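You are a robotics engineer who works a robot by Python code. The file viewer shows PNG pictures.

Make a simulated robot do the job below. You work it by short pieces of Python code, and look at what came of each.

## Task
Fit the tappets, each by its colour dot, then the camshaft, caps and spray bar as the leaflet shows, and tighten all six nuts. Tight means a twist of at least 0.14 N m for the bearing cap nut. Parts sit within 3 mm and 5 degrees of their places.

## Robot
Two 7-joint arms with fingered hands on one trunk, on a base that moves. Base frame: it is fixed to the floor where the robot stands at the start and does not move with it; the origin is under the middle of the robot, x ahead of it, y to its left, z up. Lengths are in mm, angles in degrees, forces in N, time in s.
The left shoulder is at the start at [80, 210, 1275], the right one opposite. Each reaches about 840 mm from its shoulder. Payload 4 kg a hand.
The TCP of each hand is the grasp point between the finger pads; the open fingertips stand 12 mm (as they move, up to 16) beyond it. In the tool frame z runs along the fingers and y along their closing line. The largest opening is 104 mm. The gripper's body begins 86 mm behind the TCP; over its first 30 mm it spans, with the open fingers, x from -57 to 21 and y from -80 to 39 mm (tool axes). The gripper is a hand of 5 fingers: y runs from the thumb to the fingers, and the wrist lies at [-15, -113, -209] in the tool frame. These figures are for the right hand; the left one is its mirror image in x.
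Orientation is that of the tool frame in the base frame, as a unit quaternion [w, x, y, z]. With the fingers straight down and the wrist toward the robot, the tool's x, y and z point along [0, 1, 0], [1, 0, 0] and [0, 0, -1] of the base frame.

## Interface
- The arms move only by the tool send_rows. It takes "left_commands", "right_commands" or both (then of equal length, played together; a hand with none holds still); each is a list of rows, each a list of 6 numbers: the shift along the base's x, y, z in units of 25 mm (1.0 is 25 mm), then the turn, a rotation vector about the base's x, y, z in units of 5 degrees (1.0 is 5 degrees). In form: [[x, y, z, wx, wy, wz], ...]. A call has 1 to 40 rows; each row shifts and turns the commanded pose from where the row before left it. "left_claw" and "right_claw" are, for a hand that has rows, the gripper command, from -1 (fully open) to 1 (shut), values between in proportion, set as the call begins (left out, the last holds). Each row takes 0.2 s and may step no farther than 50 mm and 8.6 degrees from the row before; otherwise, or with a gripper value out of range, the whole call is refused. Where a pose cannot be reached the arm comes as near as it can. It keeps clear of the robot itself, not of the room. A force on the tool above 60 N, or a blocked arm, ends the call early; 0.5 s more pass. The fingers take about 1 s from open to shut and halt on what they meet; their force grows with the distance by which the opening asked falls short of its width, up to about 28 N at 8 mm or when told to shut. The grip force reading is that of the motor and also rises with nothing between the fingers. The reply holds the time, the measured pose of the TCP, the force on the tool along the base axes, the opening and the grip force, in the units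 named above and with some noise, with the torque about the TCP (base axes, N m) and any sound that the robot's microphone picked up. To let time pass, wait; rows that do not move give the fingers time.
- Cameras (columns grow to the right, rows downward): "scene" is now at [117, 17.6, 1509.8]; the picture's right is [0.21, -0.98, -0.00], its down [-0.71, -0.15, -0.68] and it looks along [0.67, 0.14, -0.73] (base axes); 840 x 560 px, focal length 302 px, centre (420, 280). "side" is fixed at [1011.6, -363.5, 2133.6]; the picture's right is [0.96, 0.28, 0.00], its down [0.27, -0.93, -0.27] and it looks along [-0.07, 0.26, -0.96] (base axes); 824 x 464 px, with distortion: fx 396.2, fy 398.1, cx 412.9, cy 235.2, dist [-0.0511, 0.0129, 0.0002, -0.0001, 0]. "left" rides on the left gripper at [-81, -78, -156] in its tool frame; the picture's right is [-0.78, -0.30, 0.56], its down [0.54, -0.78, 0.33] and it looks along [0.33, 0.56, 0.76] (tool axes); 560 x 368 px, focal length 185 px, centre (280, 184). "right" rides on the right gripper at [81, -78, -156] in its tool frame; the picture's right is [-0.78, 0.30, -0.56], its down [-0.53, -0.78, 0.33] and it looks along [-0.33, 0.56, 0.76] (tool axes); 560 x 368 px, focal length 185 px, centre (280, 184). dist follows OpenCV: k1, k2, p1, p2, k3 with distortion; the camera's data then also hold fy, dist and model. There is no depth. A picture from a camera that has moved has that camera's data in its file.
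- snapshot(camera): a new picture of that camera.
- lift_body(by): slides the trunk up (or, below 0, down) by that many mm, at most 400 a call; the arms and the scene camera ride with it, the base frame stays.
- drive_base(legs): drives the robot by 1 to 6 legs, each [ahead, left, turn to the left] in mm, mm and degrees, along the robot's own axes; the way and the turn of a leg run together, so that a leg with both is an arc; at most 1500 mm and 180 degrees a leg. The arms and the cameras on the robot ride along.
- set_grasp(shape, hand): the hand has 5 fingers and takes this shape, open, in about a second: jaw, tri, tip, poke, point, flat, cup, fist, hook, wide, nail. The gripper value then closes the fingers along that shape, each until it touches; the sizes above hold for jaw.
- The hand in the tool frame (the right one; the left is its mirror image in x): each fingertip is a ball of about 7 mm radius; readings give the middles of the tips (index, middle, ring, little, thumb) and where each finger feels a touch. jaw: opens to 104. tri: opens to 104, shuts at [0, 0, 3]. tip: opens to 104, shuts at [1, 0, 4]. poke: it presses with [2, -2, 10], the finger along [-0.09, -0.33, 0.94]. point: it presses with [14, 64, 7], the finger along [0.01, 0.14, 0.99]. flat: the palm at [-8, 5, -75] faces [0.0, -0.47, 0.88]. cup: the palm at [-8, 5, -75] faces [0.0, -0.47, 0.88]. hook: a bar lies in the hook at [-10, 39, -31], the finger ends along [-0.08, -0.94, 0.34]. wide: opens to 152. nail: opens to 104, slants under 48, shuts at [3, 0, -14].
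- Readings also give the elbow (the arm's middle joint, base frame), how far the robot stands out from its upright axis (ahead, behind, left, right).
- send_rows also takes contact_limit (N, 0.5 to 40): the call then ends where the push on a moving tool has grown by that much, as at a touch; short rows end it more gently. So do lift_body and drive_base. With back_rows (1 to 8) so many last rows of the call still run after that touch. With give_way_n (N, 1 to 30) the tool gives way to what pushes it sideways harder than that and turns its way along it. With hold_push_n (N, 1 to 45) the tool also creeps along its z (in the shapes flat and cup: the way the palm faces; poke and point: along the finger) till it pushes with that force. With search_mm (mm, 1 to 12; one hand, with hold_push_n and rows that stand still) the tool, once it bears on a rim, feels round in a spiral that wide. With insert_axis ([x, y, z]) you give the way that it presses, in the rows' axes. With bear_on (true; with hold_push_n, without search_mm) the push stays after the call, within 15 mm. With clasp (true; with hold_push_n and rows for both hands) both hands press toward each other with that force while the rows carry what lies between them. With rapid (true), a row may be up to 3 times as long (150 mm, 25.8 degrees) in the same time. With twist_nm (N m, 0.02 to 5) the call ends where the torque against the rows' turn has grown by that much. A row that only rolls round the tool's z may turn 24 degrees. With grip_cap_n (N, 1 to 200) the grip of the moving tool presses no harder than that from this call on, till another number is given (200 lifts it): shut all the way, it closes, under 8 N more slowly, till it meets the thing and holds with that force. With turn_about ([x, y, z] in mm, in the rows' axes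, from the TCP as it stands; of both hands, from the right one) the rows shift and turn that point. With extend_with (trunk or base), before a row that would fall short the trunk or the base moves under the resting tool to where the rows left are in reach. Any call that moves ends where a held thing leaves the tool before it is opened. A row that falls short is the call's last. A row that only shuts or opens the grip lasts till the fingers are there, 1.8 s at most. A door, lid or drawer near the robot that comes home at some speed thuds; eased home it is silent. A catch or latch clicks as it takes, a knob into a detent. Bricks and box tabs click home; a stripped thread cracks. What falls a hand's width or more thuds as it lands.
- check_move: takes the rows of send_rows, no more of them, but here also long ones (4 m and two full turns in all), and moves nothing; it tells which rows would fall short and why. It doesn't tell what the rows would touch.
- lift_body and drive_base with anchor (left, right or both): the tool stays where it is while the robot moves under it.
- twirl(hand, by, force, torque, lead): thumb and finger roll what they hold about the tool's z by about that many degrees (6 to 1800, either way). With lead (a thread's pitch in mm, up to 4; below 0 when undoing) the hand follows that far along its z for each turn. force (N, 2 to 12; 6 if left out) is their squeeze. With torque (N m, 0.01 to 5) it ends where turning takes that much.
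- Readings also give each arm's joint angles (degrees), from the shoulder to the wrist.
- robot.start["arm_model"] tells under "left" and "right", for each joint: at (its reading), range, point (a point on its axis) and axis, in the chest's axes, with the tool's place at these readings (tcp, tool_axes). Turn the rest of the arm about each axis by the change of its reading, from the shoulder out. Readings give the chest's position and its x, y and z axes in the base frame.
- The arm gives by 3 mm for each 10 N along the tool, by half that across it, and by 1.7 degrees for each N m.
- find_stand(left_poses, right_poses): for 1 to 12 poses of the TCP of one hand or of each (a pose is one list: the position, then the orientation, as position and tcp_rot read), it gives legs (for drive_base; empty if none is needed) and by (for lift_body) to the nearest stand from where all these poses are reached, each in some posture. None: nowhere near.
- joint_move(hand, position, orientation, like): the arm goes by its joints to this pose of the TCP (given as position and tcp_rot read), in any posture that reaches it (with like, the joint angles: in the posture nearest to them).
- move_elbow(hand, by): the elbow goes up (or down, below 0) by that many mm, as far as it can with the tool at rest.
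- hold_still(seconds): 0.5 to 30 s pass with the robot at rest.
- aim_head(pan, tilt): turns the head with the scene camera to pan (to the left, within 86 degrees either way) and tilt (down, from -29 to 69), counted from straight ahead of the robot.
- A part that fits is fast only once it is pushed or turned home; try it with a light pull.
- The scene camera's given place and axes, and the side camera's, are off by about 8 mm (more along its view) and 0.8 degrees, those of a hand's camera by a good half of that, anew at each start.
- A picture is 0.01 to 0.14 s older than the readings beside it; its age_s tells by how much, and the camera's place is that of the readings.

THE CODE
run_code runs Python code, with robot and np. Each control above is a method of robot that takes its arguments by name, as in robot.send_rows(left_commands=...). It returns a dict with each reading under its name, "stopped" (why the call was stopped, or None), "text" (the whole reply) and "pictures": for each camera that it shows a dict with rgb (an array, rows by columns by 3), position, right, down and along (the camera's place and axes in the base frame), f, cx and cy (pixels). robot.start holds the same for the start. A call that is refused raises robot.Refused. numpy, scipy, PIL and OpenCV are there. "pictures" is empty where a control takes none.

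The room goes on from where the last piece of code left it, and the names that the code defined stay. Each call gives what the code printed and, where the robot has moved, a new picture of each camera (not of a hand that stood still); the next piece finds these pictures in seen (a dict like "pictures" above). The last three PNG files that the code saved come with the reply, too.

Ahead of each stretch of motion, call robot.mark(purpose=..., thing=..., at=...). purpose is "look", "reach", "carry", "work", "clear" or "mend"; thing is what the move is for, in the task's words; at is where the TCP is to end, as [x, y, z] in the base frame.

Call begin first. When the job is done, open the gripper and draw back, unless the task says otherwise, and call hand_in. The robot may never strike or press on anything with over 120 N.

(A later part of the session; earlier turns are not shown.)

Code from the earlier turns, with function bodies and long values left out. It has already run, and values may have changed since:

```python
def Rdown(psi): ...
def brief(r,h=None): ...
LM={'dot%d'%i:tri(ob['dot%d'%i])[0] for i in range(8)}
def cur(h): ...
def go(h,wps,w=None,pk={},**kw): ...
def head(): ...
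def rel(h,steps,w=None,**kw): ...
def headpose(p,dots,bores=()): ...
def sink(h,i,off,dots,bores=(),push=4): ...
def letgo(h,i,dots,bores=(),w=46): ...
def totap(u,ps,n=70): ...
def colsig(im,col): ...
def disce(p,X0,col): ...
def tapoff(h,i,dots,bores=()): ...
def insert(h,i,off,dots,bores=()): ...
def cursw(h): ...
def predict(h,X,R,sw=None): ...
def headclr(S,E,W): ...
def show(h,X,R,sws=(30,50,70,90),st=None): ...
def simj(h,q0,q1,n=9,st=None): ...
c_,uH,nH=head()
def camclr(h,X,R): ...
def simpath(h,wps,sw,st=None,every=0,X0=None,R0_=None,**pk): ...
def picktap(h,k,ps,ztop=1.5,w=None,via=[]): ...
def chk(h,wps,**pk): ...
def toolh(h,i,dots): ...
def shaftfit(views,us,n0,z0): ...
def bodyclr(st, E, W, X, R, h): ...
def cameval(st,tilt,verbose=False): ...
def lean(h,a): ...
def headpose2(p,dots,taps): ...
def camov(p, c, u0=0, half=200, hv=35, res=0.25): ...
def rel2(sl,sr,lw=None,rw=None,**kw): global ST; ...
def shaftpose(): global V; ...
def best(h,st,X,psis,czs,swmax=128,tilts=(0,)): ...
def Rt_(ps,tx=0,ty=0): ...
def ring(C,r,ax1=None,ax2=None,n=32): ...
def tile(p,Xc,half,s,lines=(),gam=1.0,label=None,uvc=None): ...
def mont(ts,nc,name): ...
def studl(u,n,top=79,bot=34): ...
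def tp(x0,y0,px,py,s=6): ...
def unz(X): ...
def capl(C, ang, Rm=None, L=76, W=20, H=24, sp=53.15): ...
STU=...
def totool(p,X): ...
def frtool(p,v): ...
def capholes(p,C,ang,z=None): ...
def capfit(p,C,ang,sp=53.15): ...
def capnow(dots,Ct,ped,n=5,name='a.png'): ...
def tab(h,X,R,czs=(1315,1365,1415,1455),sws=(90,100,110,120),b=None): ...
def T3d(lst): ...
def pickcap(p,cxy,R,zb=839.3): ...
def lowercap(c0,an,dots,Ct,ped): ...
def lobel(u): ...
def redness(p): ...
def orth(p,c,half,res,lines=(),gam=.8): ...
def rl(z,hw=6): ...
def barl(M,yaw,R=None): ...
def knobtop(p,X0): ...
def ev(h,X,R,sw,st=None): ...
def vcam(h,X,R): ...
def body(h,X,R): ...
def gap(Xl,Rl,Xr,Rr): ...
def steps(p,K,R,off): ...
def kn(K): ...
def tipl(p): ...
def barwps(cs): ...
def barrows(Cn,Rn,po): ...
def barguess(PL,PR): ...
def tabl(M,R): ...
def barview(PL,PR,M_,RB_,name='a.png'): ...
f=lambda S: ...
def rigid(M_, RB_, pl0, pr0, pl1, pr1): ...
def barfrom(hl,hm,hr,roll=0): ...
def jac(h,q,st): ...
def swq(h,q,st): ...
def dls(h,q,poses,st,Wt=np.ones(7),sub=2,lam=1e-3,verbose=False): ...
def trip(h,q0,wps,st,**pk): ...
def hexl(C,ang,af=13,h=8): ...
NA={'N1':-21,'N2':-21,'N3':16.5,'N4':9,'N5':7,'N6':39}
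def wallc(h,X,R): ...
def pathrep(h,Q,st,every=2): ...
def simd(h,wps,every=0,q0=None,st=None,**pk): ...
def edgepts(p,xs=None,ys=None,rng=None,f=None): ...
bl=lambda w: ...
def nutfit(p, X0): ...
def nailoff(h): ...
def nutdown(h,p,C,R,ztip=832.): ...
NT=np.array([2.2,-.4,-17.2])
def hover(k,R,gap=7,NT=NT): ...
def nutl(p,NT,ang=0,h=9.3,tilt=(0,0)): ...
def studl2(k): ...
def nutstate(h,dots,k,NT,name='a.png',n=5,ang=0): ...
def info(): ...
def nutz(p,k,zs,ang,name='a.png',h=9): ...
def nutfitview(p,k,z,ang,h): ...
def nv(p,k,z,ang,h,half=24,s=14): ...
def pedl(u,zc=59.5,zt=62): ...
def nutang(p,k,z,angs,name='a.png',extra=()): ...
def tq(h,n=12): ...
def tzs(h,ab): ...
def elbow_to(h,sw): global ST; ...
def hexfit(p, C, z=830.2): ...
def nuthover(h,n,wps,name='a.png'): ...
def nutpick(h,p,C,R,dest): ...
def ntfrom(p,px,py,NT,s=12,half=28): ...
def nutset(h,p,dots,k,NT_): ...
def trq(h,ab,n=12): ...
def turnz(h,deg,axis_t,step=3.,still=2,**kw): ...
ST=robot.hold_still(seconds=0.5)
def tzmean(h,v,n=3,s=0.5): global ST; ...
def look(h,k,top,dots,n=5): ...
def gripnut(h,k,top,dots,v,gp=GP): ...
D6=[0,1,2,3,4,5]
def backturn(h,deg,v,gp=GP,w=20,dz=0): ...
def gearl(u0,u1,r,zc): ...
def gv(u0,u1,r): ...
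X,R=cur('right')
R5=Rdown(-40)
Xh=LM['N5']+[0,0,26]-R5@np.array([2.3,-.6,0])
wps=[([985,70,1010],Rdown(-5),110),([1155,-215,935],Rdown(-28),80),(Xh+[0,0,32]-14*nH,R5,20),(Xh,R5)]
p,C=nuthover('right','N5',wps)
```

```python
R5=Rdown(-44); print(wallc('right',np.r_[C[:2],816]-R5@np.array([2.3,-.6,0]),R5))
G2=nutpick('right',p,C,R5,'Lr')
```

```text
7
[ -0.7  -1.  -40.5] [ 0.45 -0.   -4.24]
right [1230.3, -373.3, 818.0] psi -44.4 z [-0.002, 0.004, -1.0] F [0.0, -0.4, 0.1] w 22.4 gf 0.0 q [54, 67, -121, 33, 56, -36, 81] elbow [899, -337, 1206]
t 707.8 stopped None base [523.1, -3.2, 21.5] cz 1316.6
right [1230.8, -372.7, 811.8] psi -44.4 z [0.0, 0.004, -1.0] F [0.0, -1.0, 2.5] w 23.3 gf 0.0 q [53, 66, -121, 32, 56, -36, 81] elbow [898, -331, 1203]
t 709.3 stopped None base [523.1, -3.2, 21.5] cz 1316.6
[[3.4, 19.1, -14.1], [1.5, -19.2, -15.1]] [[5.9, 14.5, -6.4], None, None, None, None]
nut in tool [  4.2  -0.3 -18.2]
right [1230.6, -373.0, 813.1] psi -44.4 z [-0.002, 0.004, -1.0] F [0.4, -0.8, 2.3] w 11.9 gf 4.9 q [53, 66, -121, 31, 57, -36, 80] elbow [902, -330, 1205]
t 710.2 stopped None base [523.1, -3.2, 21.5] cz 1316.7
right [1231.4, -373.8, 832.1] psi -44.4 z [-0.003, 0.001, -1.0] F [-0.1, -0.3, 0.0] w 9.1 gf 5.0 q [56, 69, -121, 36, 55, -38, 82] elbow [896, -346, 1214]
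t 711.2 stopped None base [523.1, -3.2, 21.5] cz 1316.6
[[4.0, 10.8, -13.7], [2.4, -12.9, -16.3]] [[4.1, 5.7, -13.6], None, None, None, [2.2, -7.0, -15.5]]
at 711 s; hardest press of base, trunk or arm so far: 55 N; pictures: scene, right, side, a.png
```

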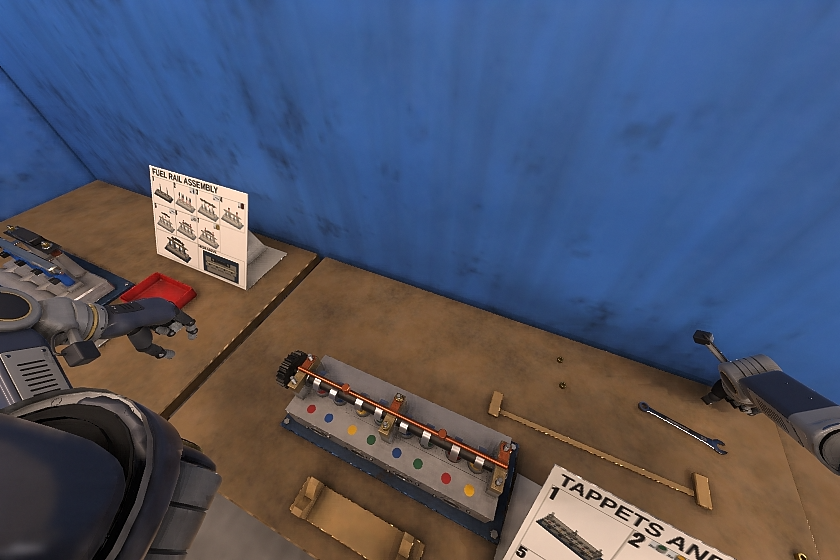

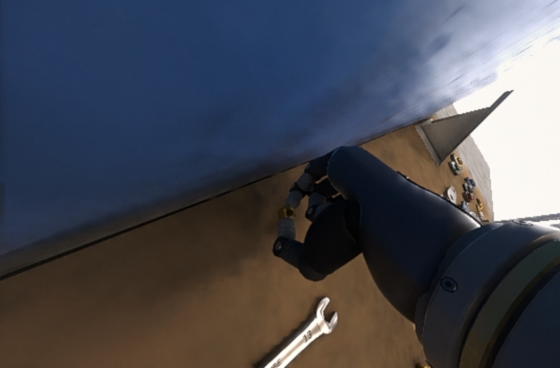

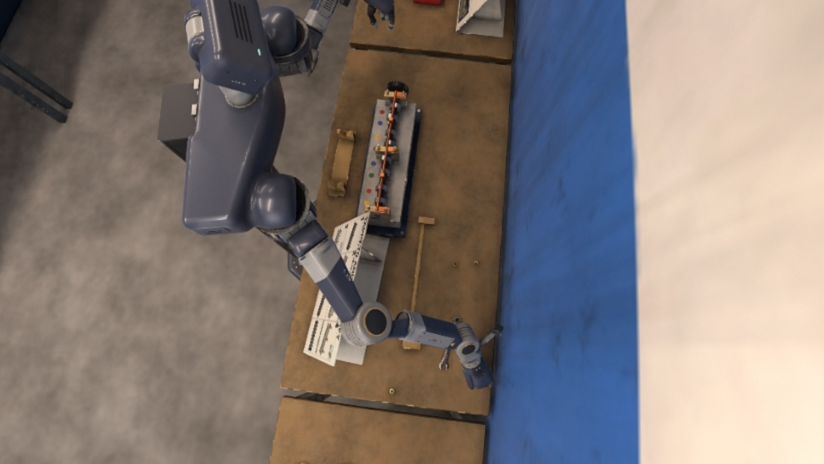

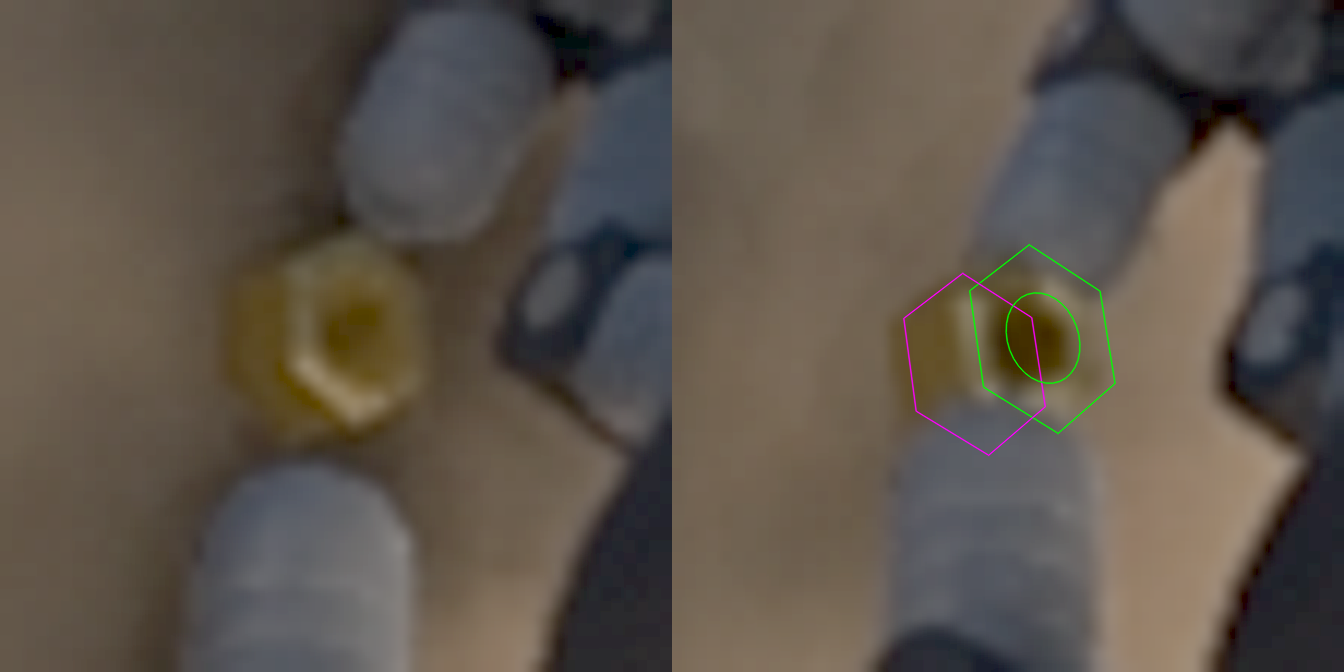

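```python
X,R=cur('right'); RP=Rdown(72); Hh=hover('Lr',RP,6)
wps=[(X+[0,0,45]-18*nH,Rdown(-40),25),([1150,-210,940],Rdown(-28),80),([985,80,1012],Rdown(-2),110),(Hh+[35,-50,22],Rdown(58),40),(Hh,RP)]
m,Q=simd('right',wps,3)
if m[0]>60 and m[2]>12 and m[6]>4:
    robot.mark(purpose='carry',thing='bearing cap nut',at=[float(x) for x in Hh])
    go('right',wps); print(round(cursw('right')),[ST['right_fingertips'][i] for i in (0,4)],ST.get('right_touch'))
    D4=[0,1,2,3]; U,d=nutstate('right',D4,'Lr',NT)
```

```text
0 [1227 -372  841] tilt 0 sw 113 [  58   70 -121   40   54  -39   82] [ 90 262  26  39 314 447  14 564]
3 [1187 -307  903] tilt 0 sw 113 [  66   81 -123   70   46  -48   93] [124 217  24  48 321 375  44 484]
6 [1139 -194  943] tilt 0 sw 109 [  62   85 -121   90   41  -60  102] [143 179  26  60 253 288  68 377]
9 [1079  -85  971] tilt 0 sw 105 [  52   86 -117  104   40  -72  109] [134 136  30  72 193 223 106 274]
12 [1016   25  998] tilt 0 sw 99 [  35   86 -112  108   43  -83  113] [117 116  32  83 176 215 146 198]
15 [ 949  133 1010] tilt 0 sw 97 [  16   85 -107  105   44  -86  110] [131 139  29  86 192 172 190 182]
18 [ 876  240 1007] tilt 0 sw 96 [  -2   84 -106   96   44  -78   99] [149 196  37  78 174 169 241  98]
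21 [ 804  346 1004] tilt 0 sw 96 [ -18   83 -103   80   48  -65   80] [148 271  41  65 171 173 297  90]
24 [759 412 984] tilt 0 sw 96 [ -29   81 -102   63   54  -51   60] [137 317  43  51 166 150 336   8]
25 [755 417 982] tilt 0 sw 96 [ -30   80 -102   62   55  -50   58] [136 320  44  50 165 148 339   4]
rows 26 min arm,hand,margin,|q6|,head,cam,wall,stud [ 90 116  24  39 165 148  14   4]
right [756.8, 419.4, 984.3] psi 72.3 z [-0.005, -0.003, -1.0] F [-0.3, -0.3, -0.6] w 8.4 gf 5.3 q [-30, 80, -101, 61, 56, -51, 56] elbow [873, 48, 1268]
t 717.1 stopped None base [523.1, -3.2, 21.5] cz 1315.7
95 [[3.9, 9.7, -14.2], [2.9, -14.5, -14.9]] [[2.5, 5.0, -13.0], None, None, None, [2.1, -8.5, -14.7]]
code13:32: RuntimeWarning: divide by zero encountered in divide
  W=np.clip((s-b)/(t-b)-0.35,0,0.3); n,l,st,_=cv2.connectedComponentsWithStats((W>0).astype(np.uint8))
code13:32: RuntimeWarning: invalid value encountered in divide
  W=np.clip((s-b)/(t-b)-0.35,0,0.3); n,l,st,_=cv2.connectedComponentsWithStats((W>0).astype(np.uint8))
Traceback (most recent call last):
  File "code150", line 2, in nutstate
    p=snap(h,n); e=headpose(p,dots); C=frtool(p,NT); v=unz(C)-unz(STU[k]); print(e[1],'nut top over the stud top (u,n,z)',np.round(v,2),'tilt',np.round(truetool(p)[1][:2,2]*57.3,1))
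                   ~~~~~~~~^^^^^^^^
  File "code36", line 4, in headpose
    for it in range(2): e=pnp(p,dotobs(p,dots)+boreobs(p,bores),(3,.5))
                                ~~~~~~^^^^^^^^
  File "code27", line 6, in dotobs
    def dotobs(p,ids): return [(LM['dot%d'%i],disc(p,LM['dot%d'%i],dc[i],8)[0]) for i in ids]
                                              ~~~~^^^^^^^^^^^^^^^^^^^^^^^^^
  File "code13", line 31, in disc
    d=np.linalg.norm(X-X0,axis=-1); t=np.percentile(s[d<rad+(8 if it==0 else 0)],90); b=np.median(s[(d>rad*1.4)&(d<rad*1.9)])
                                      ~~~~~~~~~~~~~^^^^^^^^^^^^^^^^^^^^^^^^^^^^^^^^^
IndexError: index -1 is out of bounds for axis 0 with size 0
at 717 s; hardest press of base, trunk or arm so far: 55 N; pictures: scene, right, side
```

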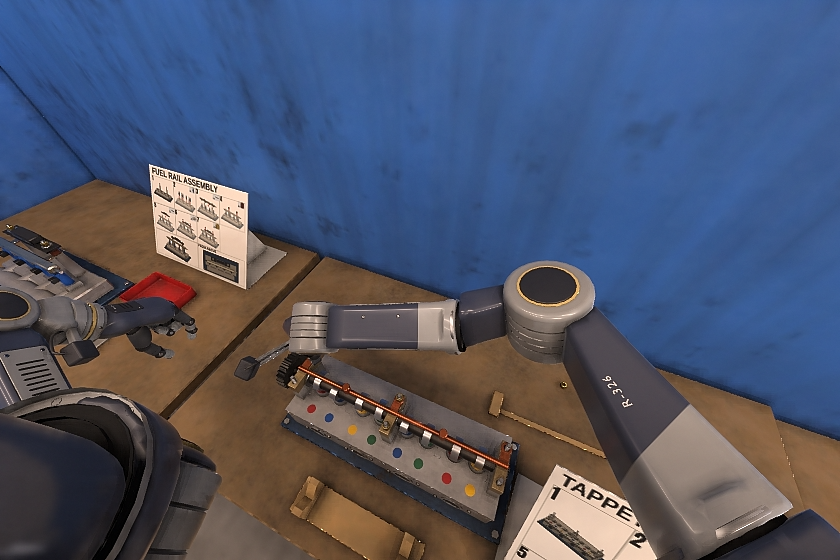

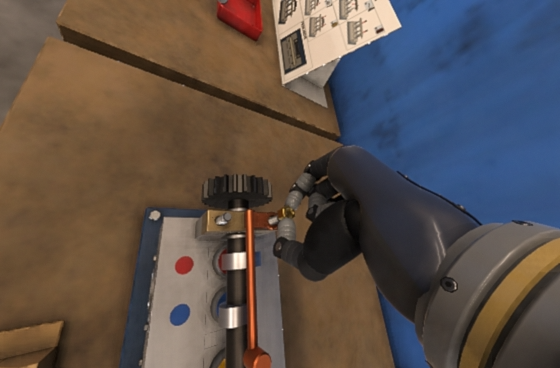

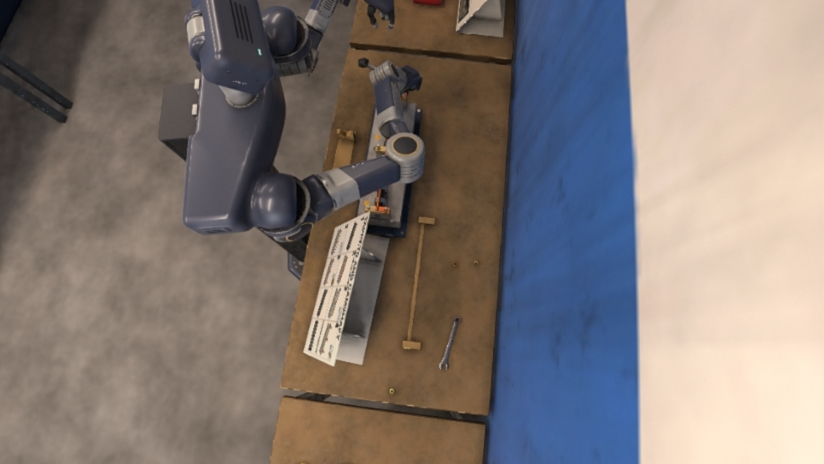

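```python
D2=[0,1]; U,d=nutstate('right',D2,'Lr',NT)
mont([tile(U,STU[k],20,14,L,.6) for k in ('Lf','Lr') for L in ([],studl2(k))],2,'b.png')
```

```text
0.01 nut top over the stud top (u,n,z) [ 1.78  1.79 16.12] tilt [-0.2 -0.3]
at 717 s; hardest press of base, trunk or arm so far: 55 N; pictures: a.png, b.png
```

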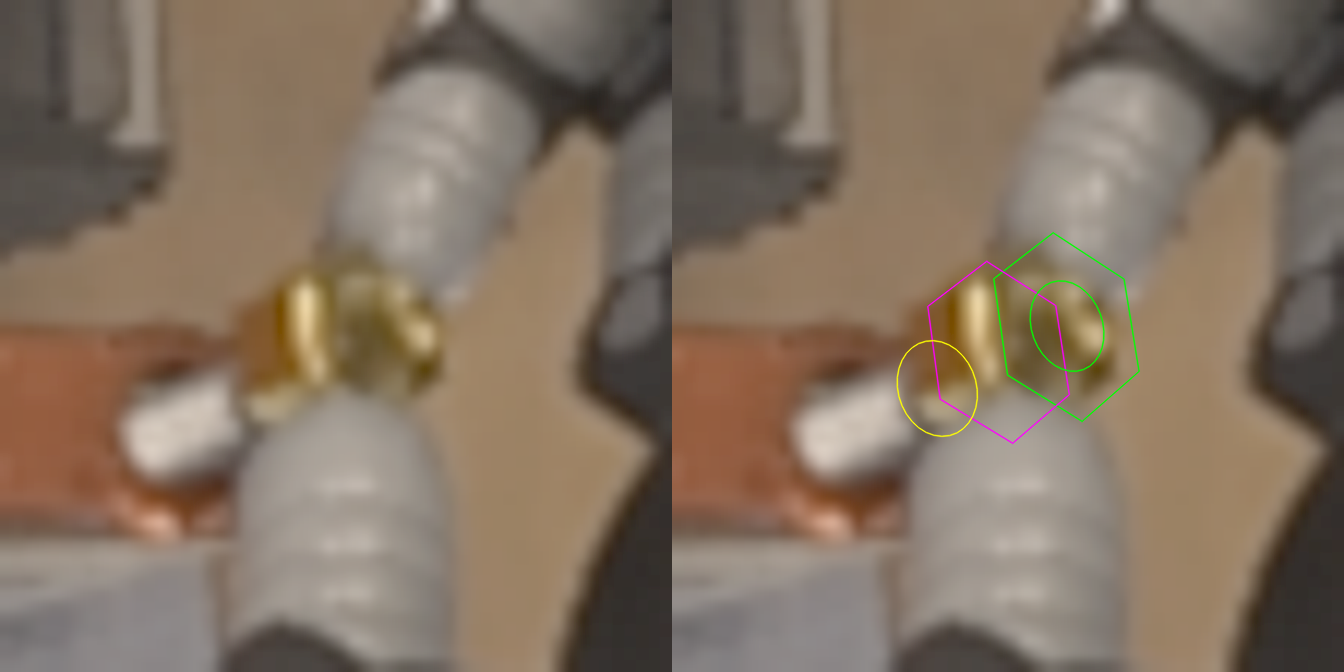

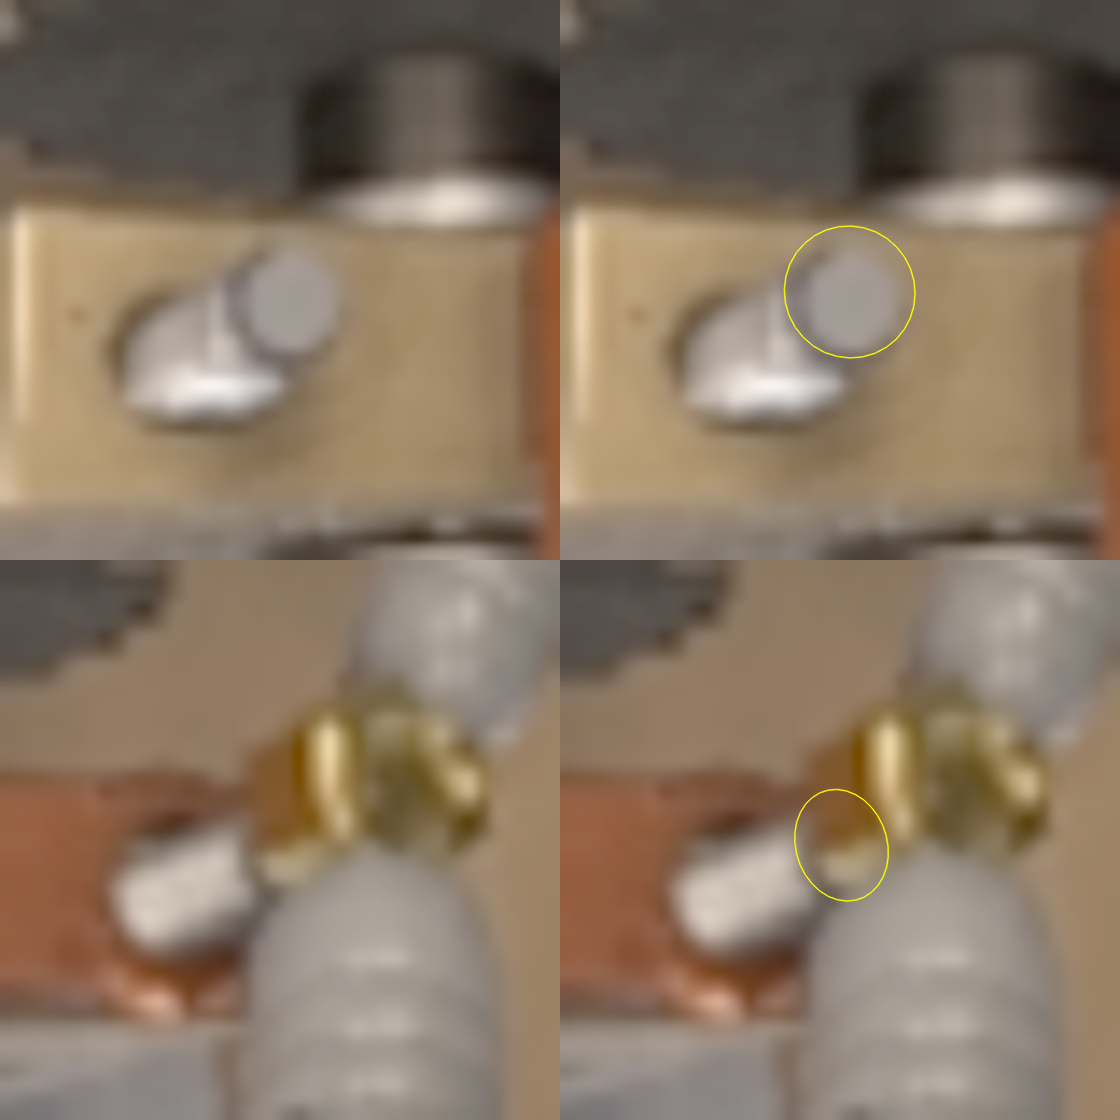

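```python
NT2=ntfrom(U,372,328,NT); print(NT2)
U,ok=nutset('right',U,D2,'Lr',NT2); print(ok)
```

```text
[  4.09310404  -1.71294235 -17.2       ]
0.01 nut top over the stud top (u,n,z) [-1.41 -0.18 10.12] tilt [-0.3 -0.4]
right [756.6, 417.9, 972.6] psi 72.3 z [-0.005, -0.003, -1.0] F [0.7, -0.6, 0.8] w 8.8 gf 5.3 q [-30, 79, -102, 61, 55, -50, 57] elbow [872, 49, 1260]
t 719.4 stopped None base [523.1, -3.2, 21.5] cz 1315.7
[[3.5, 5.0, -12.3], None, None, None, [2.3, -7.7, -15.0]]
0.01 nut top over the stud top (u,n,z) [-0.11  0.18  4.99] tilt [-0.3 -0.3]
True
at 719 s; hardest press of base, trunk or arm so far: 55 N; pictures: scene, right, side, a.png
```

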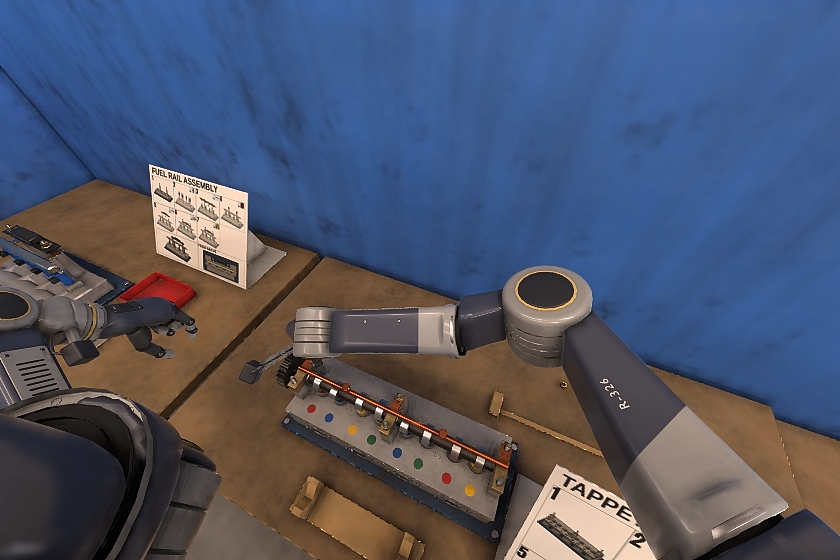

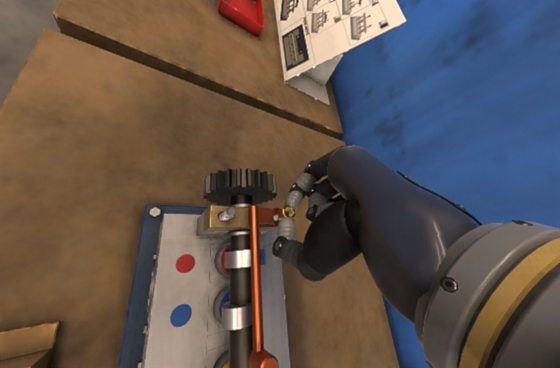

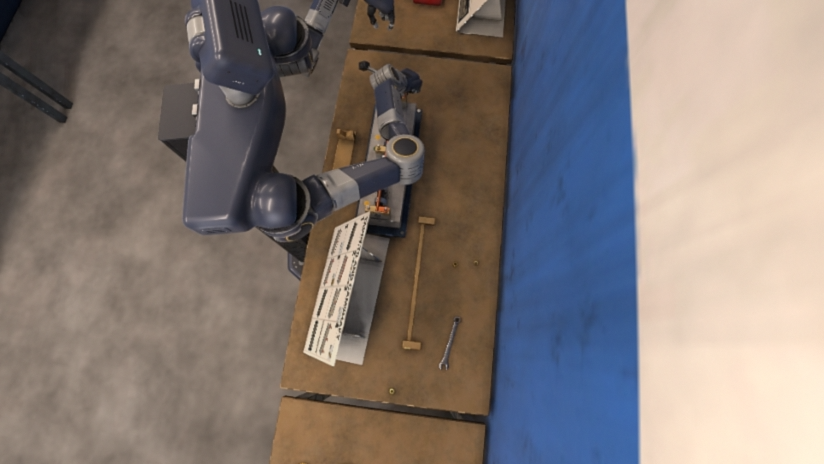

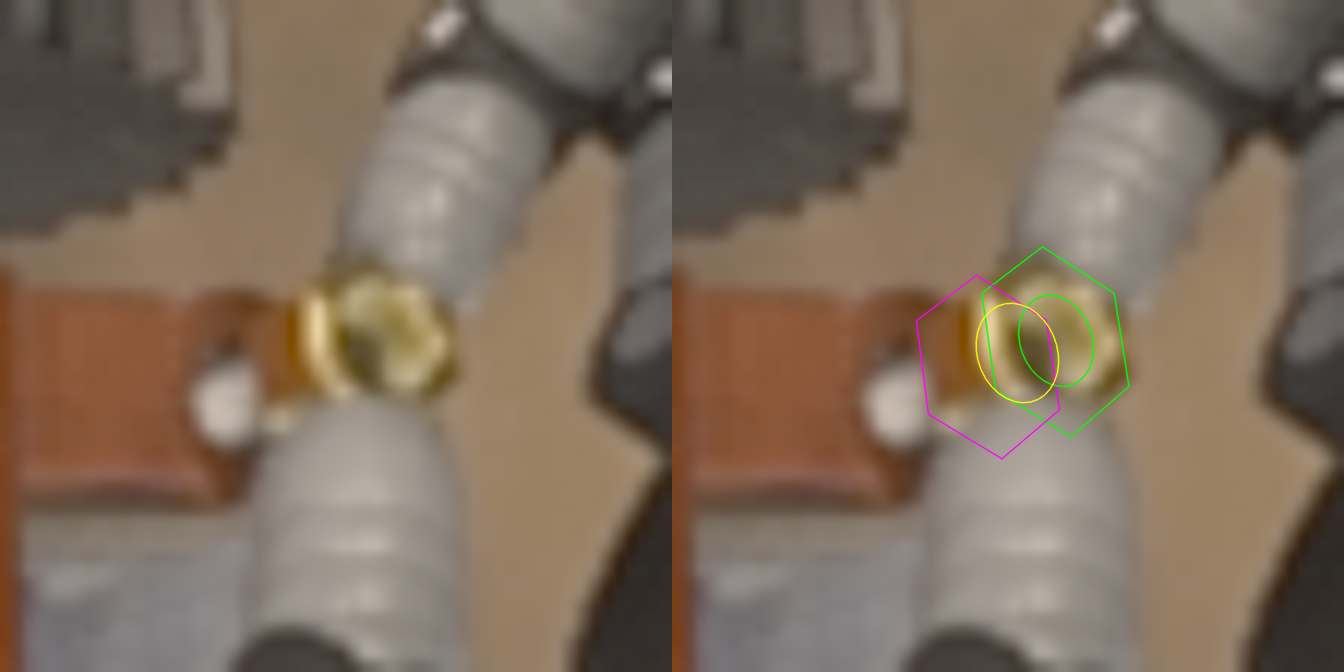

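```python
robot.mark(purpose='work',thing='bearing cap nut',at=[float(x) for x in cur('right')[0]-[0,0,10]])
rel('right',[[0,0,-2]]*3+[[0,0,0]]*3,hold_push_n=2); brief(ST,'right'); print(ST.get('right_touch'))
U,d=nutstate('right',D2,'Lr',NT2)
```

```text
right [758.2, 417.9, 965.7] psi 72.2 z [-0.004, -0.001, -1.0] F [2.2, -2.3, 1.8] w 9.5 gf 4.8 q [-30, 78, -102, 60, 54, -49, 57] elbow [868, 47, 1257]
t 720.8 stopped None base [523.1, -3.2, 21.5] cz 1315.7
[[2.2, 5.2, -11.7], None, None, None, [1.6, -7.1, -15.0]]
0.0 nut top over the stud top (u,n,z) [-0.36  0.53 -1.8 ] tilt [-0.3 -0.2]
at 721 s; hardest press of base, trunk or arm so far: 55 N; pictures: scene, right, side, a.png
```

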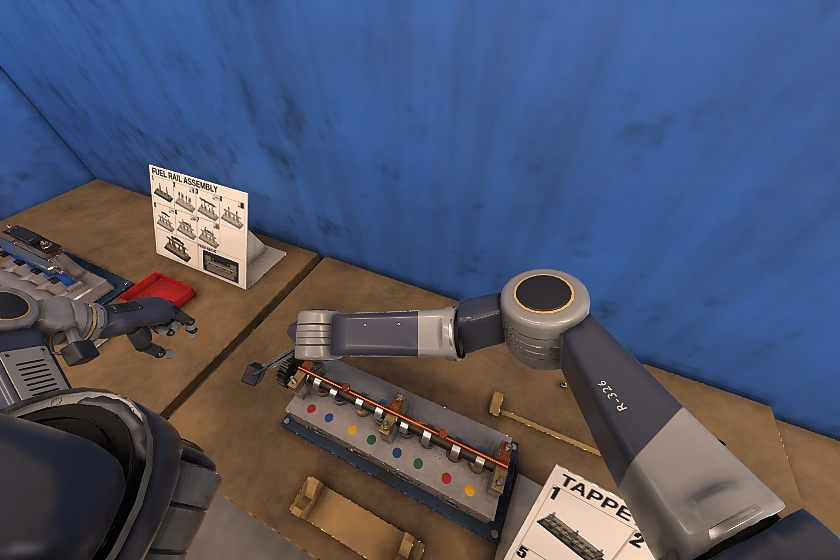

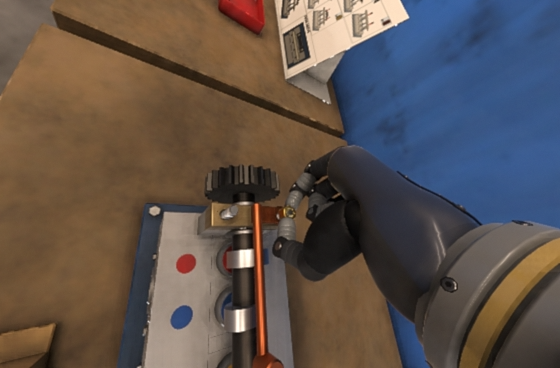

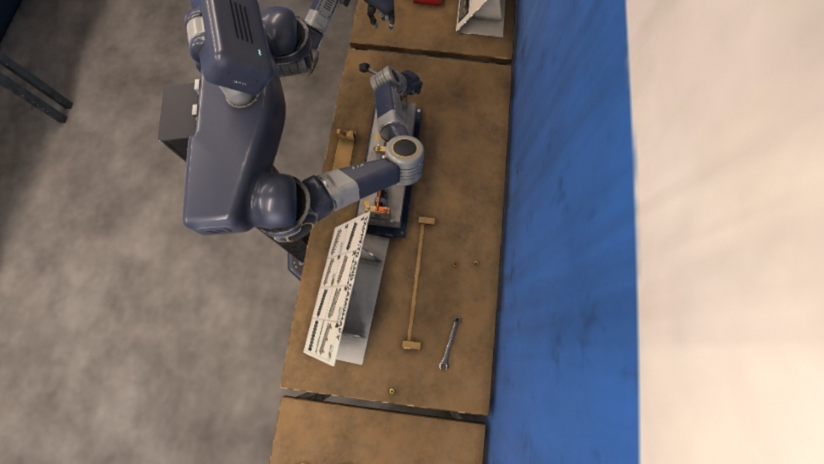

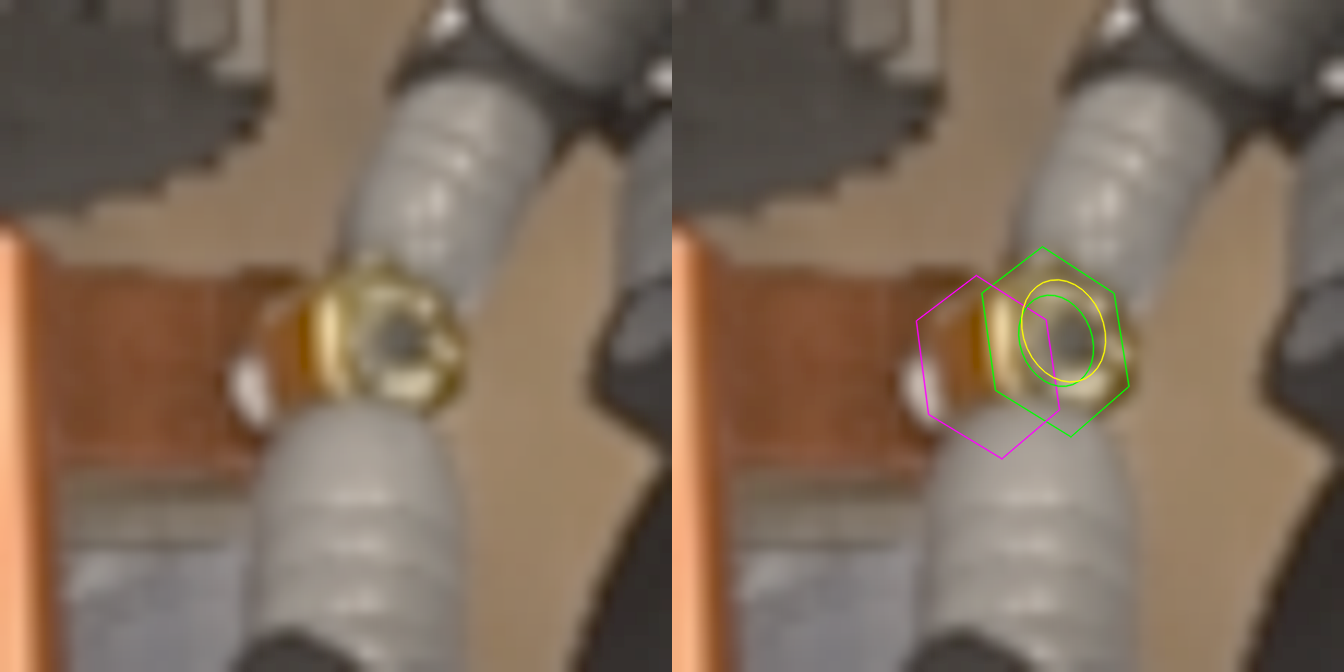

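```python
robot.mark(purpose='work',thing='bearing cap nut',at=[float(x) for x in cur('right')[0]-[0,0,4]])
ST=robot.twirl(hand='right',by=1080,force=7,torque=0.05,lead=1.25); brief(ST,'right'); print(info())
U,d=nutstate('right',D2,'Lr',NT,None)
mont([tile(U,STU['Lr']-[0,0,8],22,14,L,.6) for L in ([],hexl(STU['Lr']+[0,0,-4.3],72,13,9.5)+studl2('Lr'))],2,'a.png')
```

```text
right [756.8, 418.1, 961.9] psi 72.3 z [-0.005, -0.003, -1.0] F [-0.8, 0.0, 0.6] w 15.9 gf 0.0 q [-30, 78, -102, 60, 54, -49, 57] elbow [871, 47, 1254]
t 776.2 stopped None base [523.1, -3.2, 21.5] cz 1315.7
['fingers rolled: 1077.0', 'strokes: 28']
0.01 nut top over the stud top (u,n,z) [ 0.53  1.57 -6.09] tilt [-0.3 -0.3]
at 776 s; hardest press of base, trunk or arm so far: 55 N; pictures: scene, right, side, a.png
```

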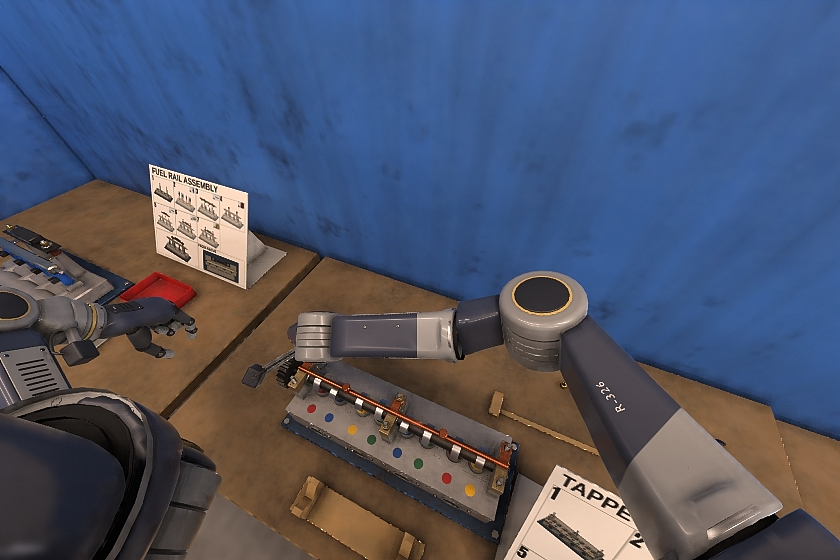

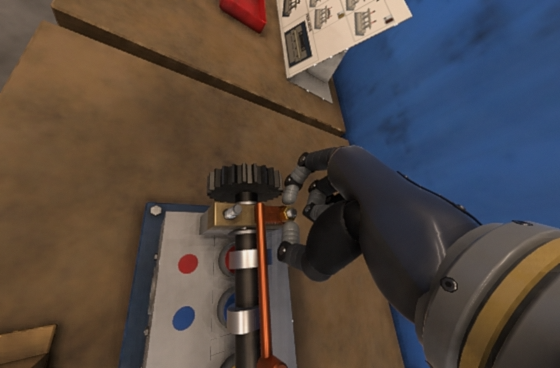

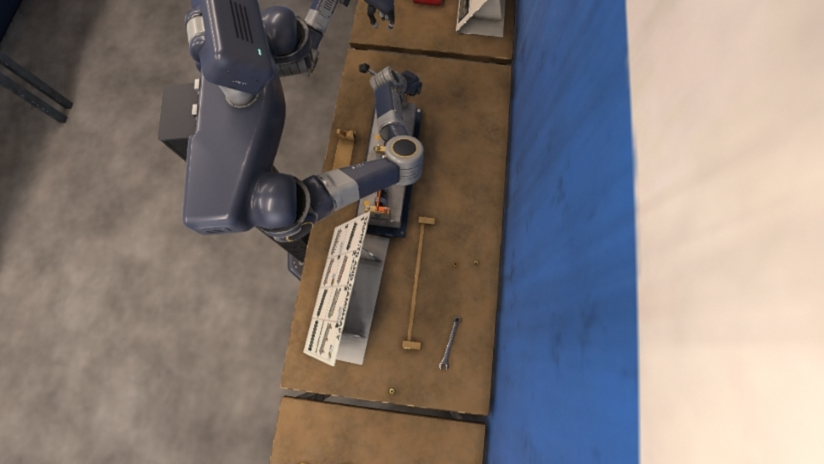

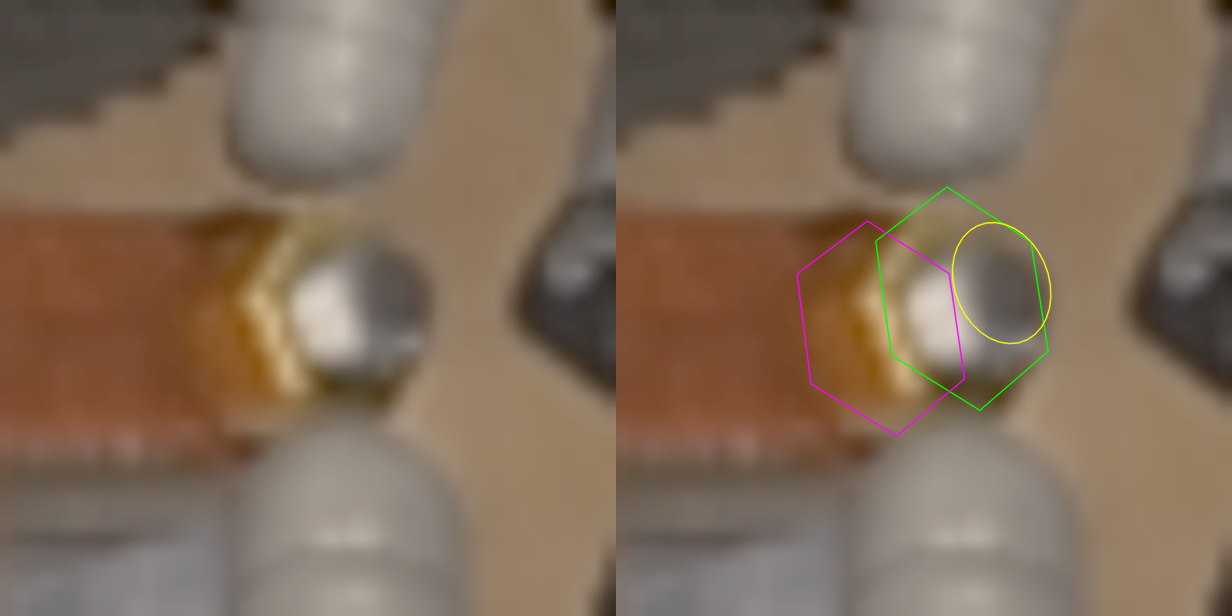

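```python
d=STU['Lr']+[0,0,-5.2]-frtool(U,NT); print(d)
rel('right',[d])
ST=robot.twirl(hand='right',by=420,force=7,torque=0.045); brief(ST,'right'); print(info())
p,v=look('right','Lr',-5.7,D2)
mont([tile(p,STU['Lr']-[0,0,8],22,14,L,.6) for L in ([],hexl(STU['Lr']+[0,0,-5.7],72,13,9.5)+studl2('Lr'))],2,'b.png')
ts=nutang(p,'Lr',-5.7,[0,12,24,36,48])
```

```text
[-1.46831059 -0.77537151  0.88860173]
right [753.8, 418.7, 962.8] psi 91.7 z [-0.002, -0.0, -1.0] F [-0.2, 0.8, -0.5] w 31.3 gf 0.0 q [-27, 76, -98, 58, 67, -40, 25] elbow [880, 34, 1243]
t 806.9 stopped the twist at the wrist rose to the torque asked for base [523.1, -3.2, 21.5] cz 1316.0
['fingers rolled: 117.0', 'strokes: 3', 'stopped: the twist at the wrist rose to the torque asked for']
fit 0.01 nut top in tool [  2.35  -1.25 -15.83]
at 807 s; hardest press of base, trunk or arm so far: 55 N; pictures: scene, right, side, b.png, a.png
```

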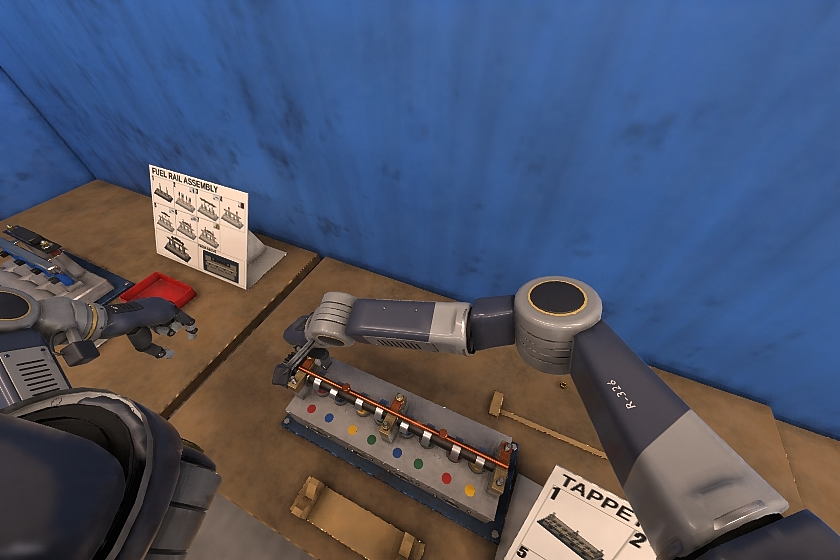

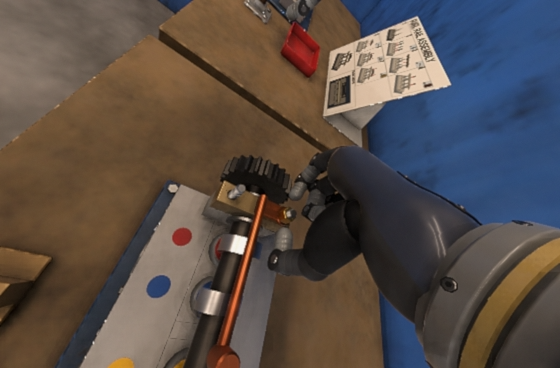

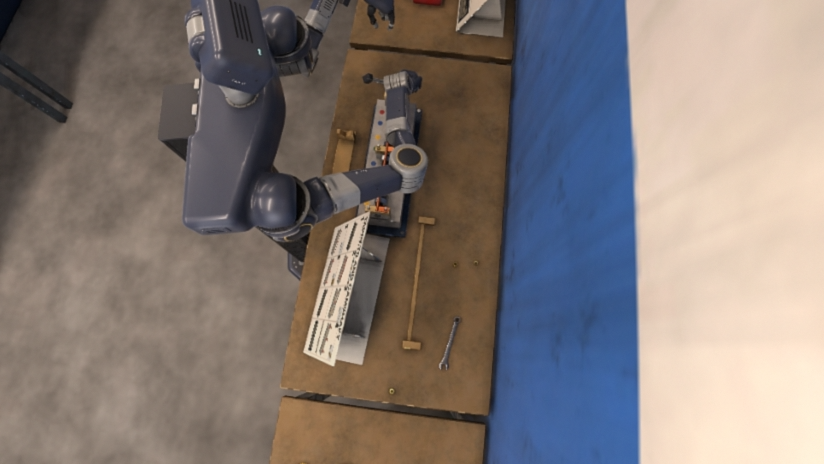

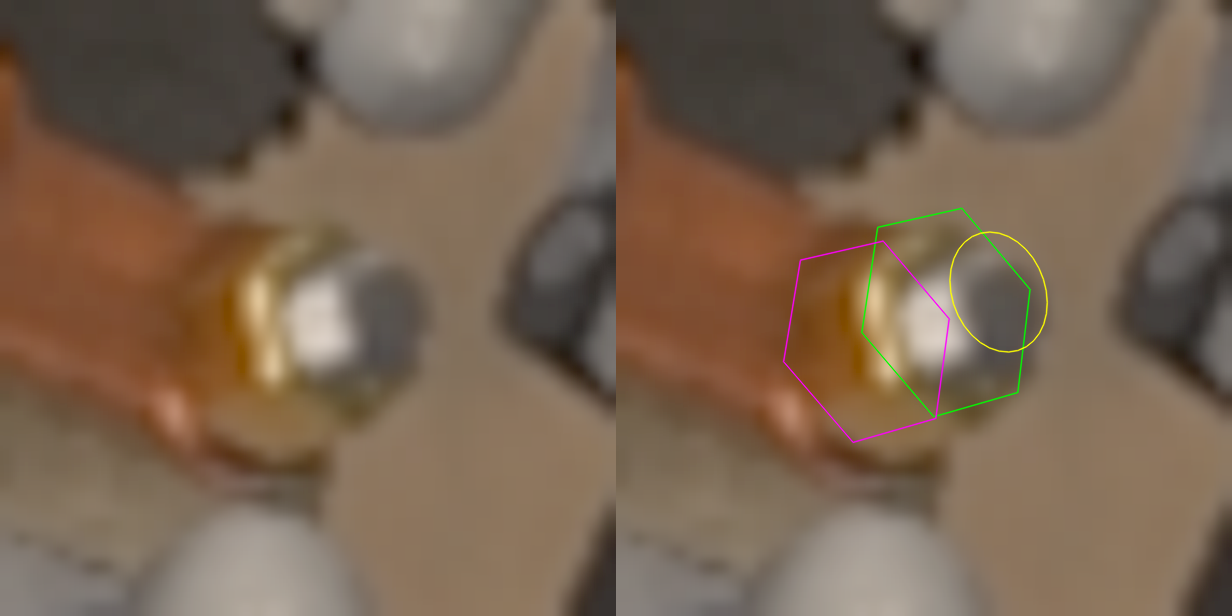

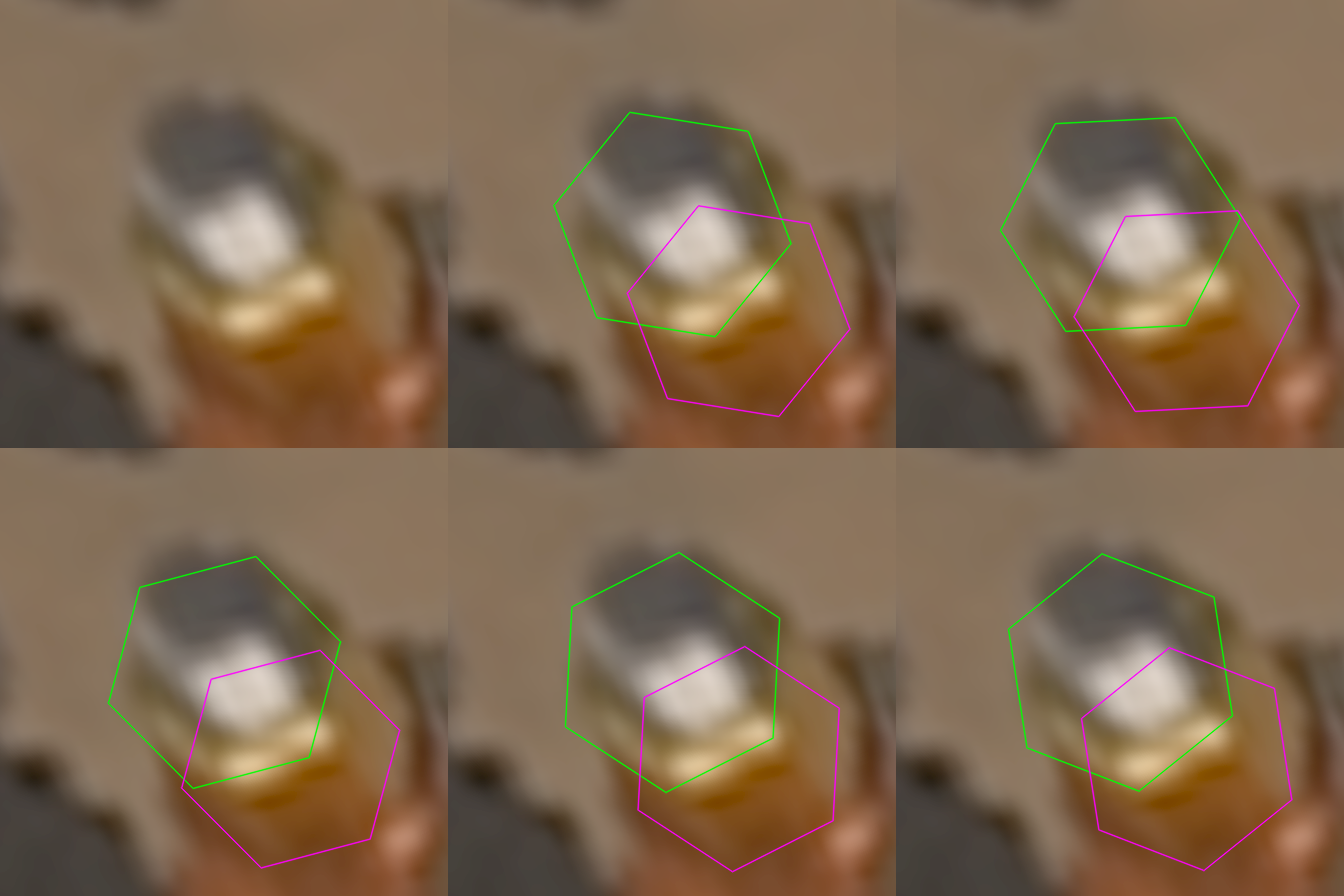

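```python
p,v=gripnut('right','Lr',-5.7,D2,v,np.array([1.0,-0.8,-16.3]))
ts=[nutang(p,'Lr',-5.7,[36],None)[1]]
if v[2]<-15.2:
    t=turnz('right',-48,[v[0],v[1]-1],step=4,still=0,twist_nm=0.2)
    p,v=look('right','Lr',-5.7,D2)
    ts+=nutang(p,'Lr',-5.7,[20,10,0,-10],None)
mont(ts,3,'a.png')
```

```text
[-1.3 -0.5 -0.5] [-0.4, -0.3, -0.7] None
right [753.7, 419.2, 964.7] psi 91.8 z [-0.004, 0.002, -1.0] F [-1.1, 1.6, 1.2] w 5.9 gf 28.4 q [-27, 76, -98, 58, 67, -40, 25] elbow [884, 32, 1245]
t 809.5 stopped None base [523.1, -3.2, 21.5] cz 1316.1
[[3.1, 9.9, -11.7], [2.3, -12.9, -15.0]] [[0.5, 4.7, -8.4], None, None, None, [-0.6, -8.4, -10.9]] [0.06, -0.02, 0.05]
fit 0.01 nut top in tool [  0.96  -1.01 -15.94]
psi 56.9 [754.1, 418.9, 964.6] Tz 0.214 [0.1, -0.01, 0.21] [-0.4, 1.7, -0.3] w 5.6 28.1 [[3.9, 10.3, -12.8], [0.7, -13.2, -15.0]] [[-0.4, 5.2, -7.1], [3.2, -8.2, -11.9]] stopped in row 10 (right hand): the torque grew by the amount asked; the commanded pose is now the measured one ["right joints allow a turn about the tool's z of: [60.0, -90.0]", 'stopped in row 10 (right hand): the torque grew by the amount asked; the commanded pose is now the measured one']
fit 0.0 nut top in tool [  0.71  -2.16 -16.04]
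at 813 s; hardest press of base, trunk or arm so far: 55 N; pictures: scene, right, side, a.png
```

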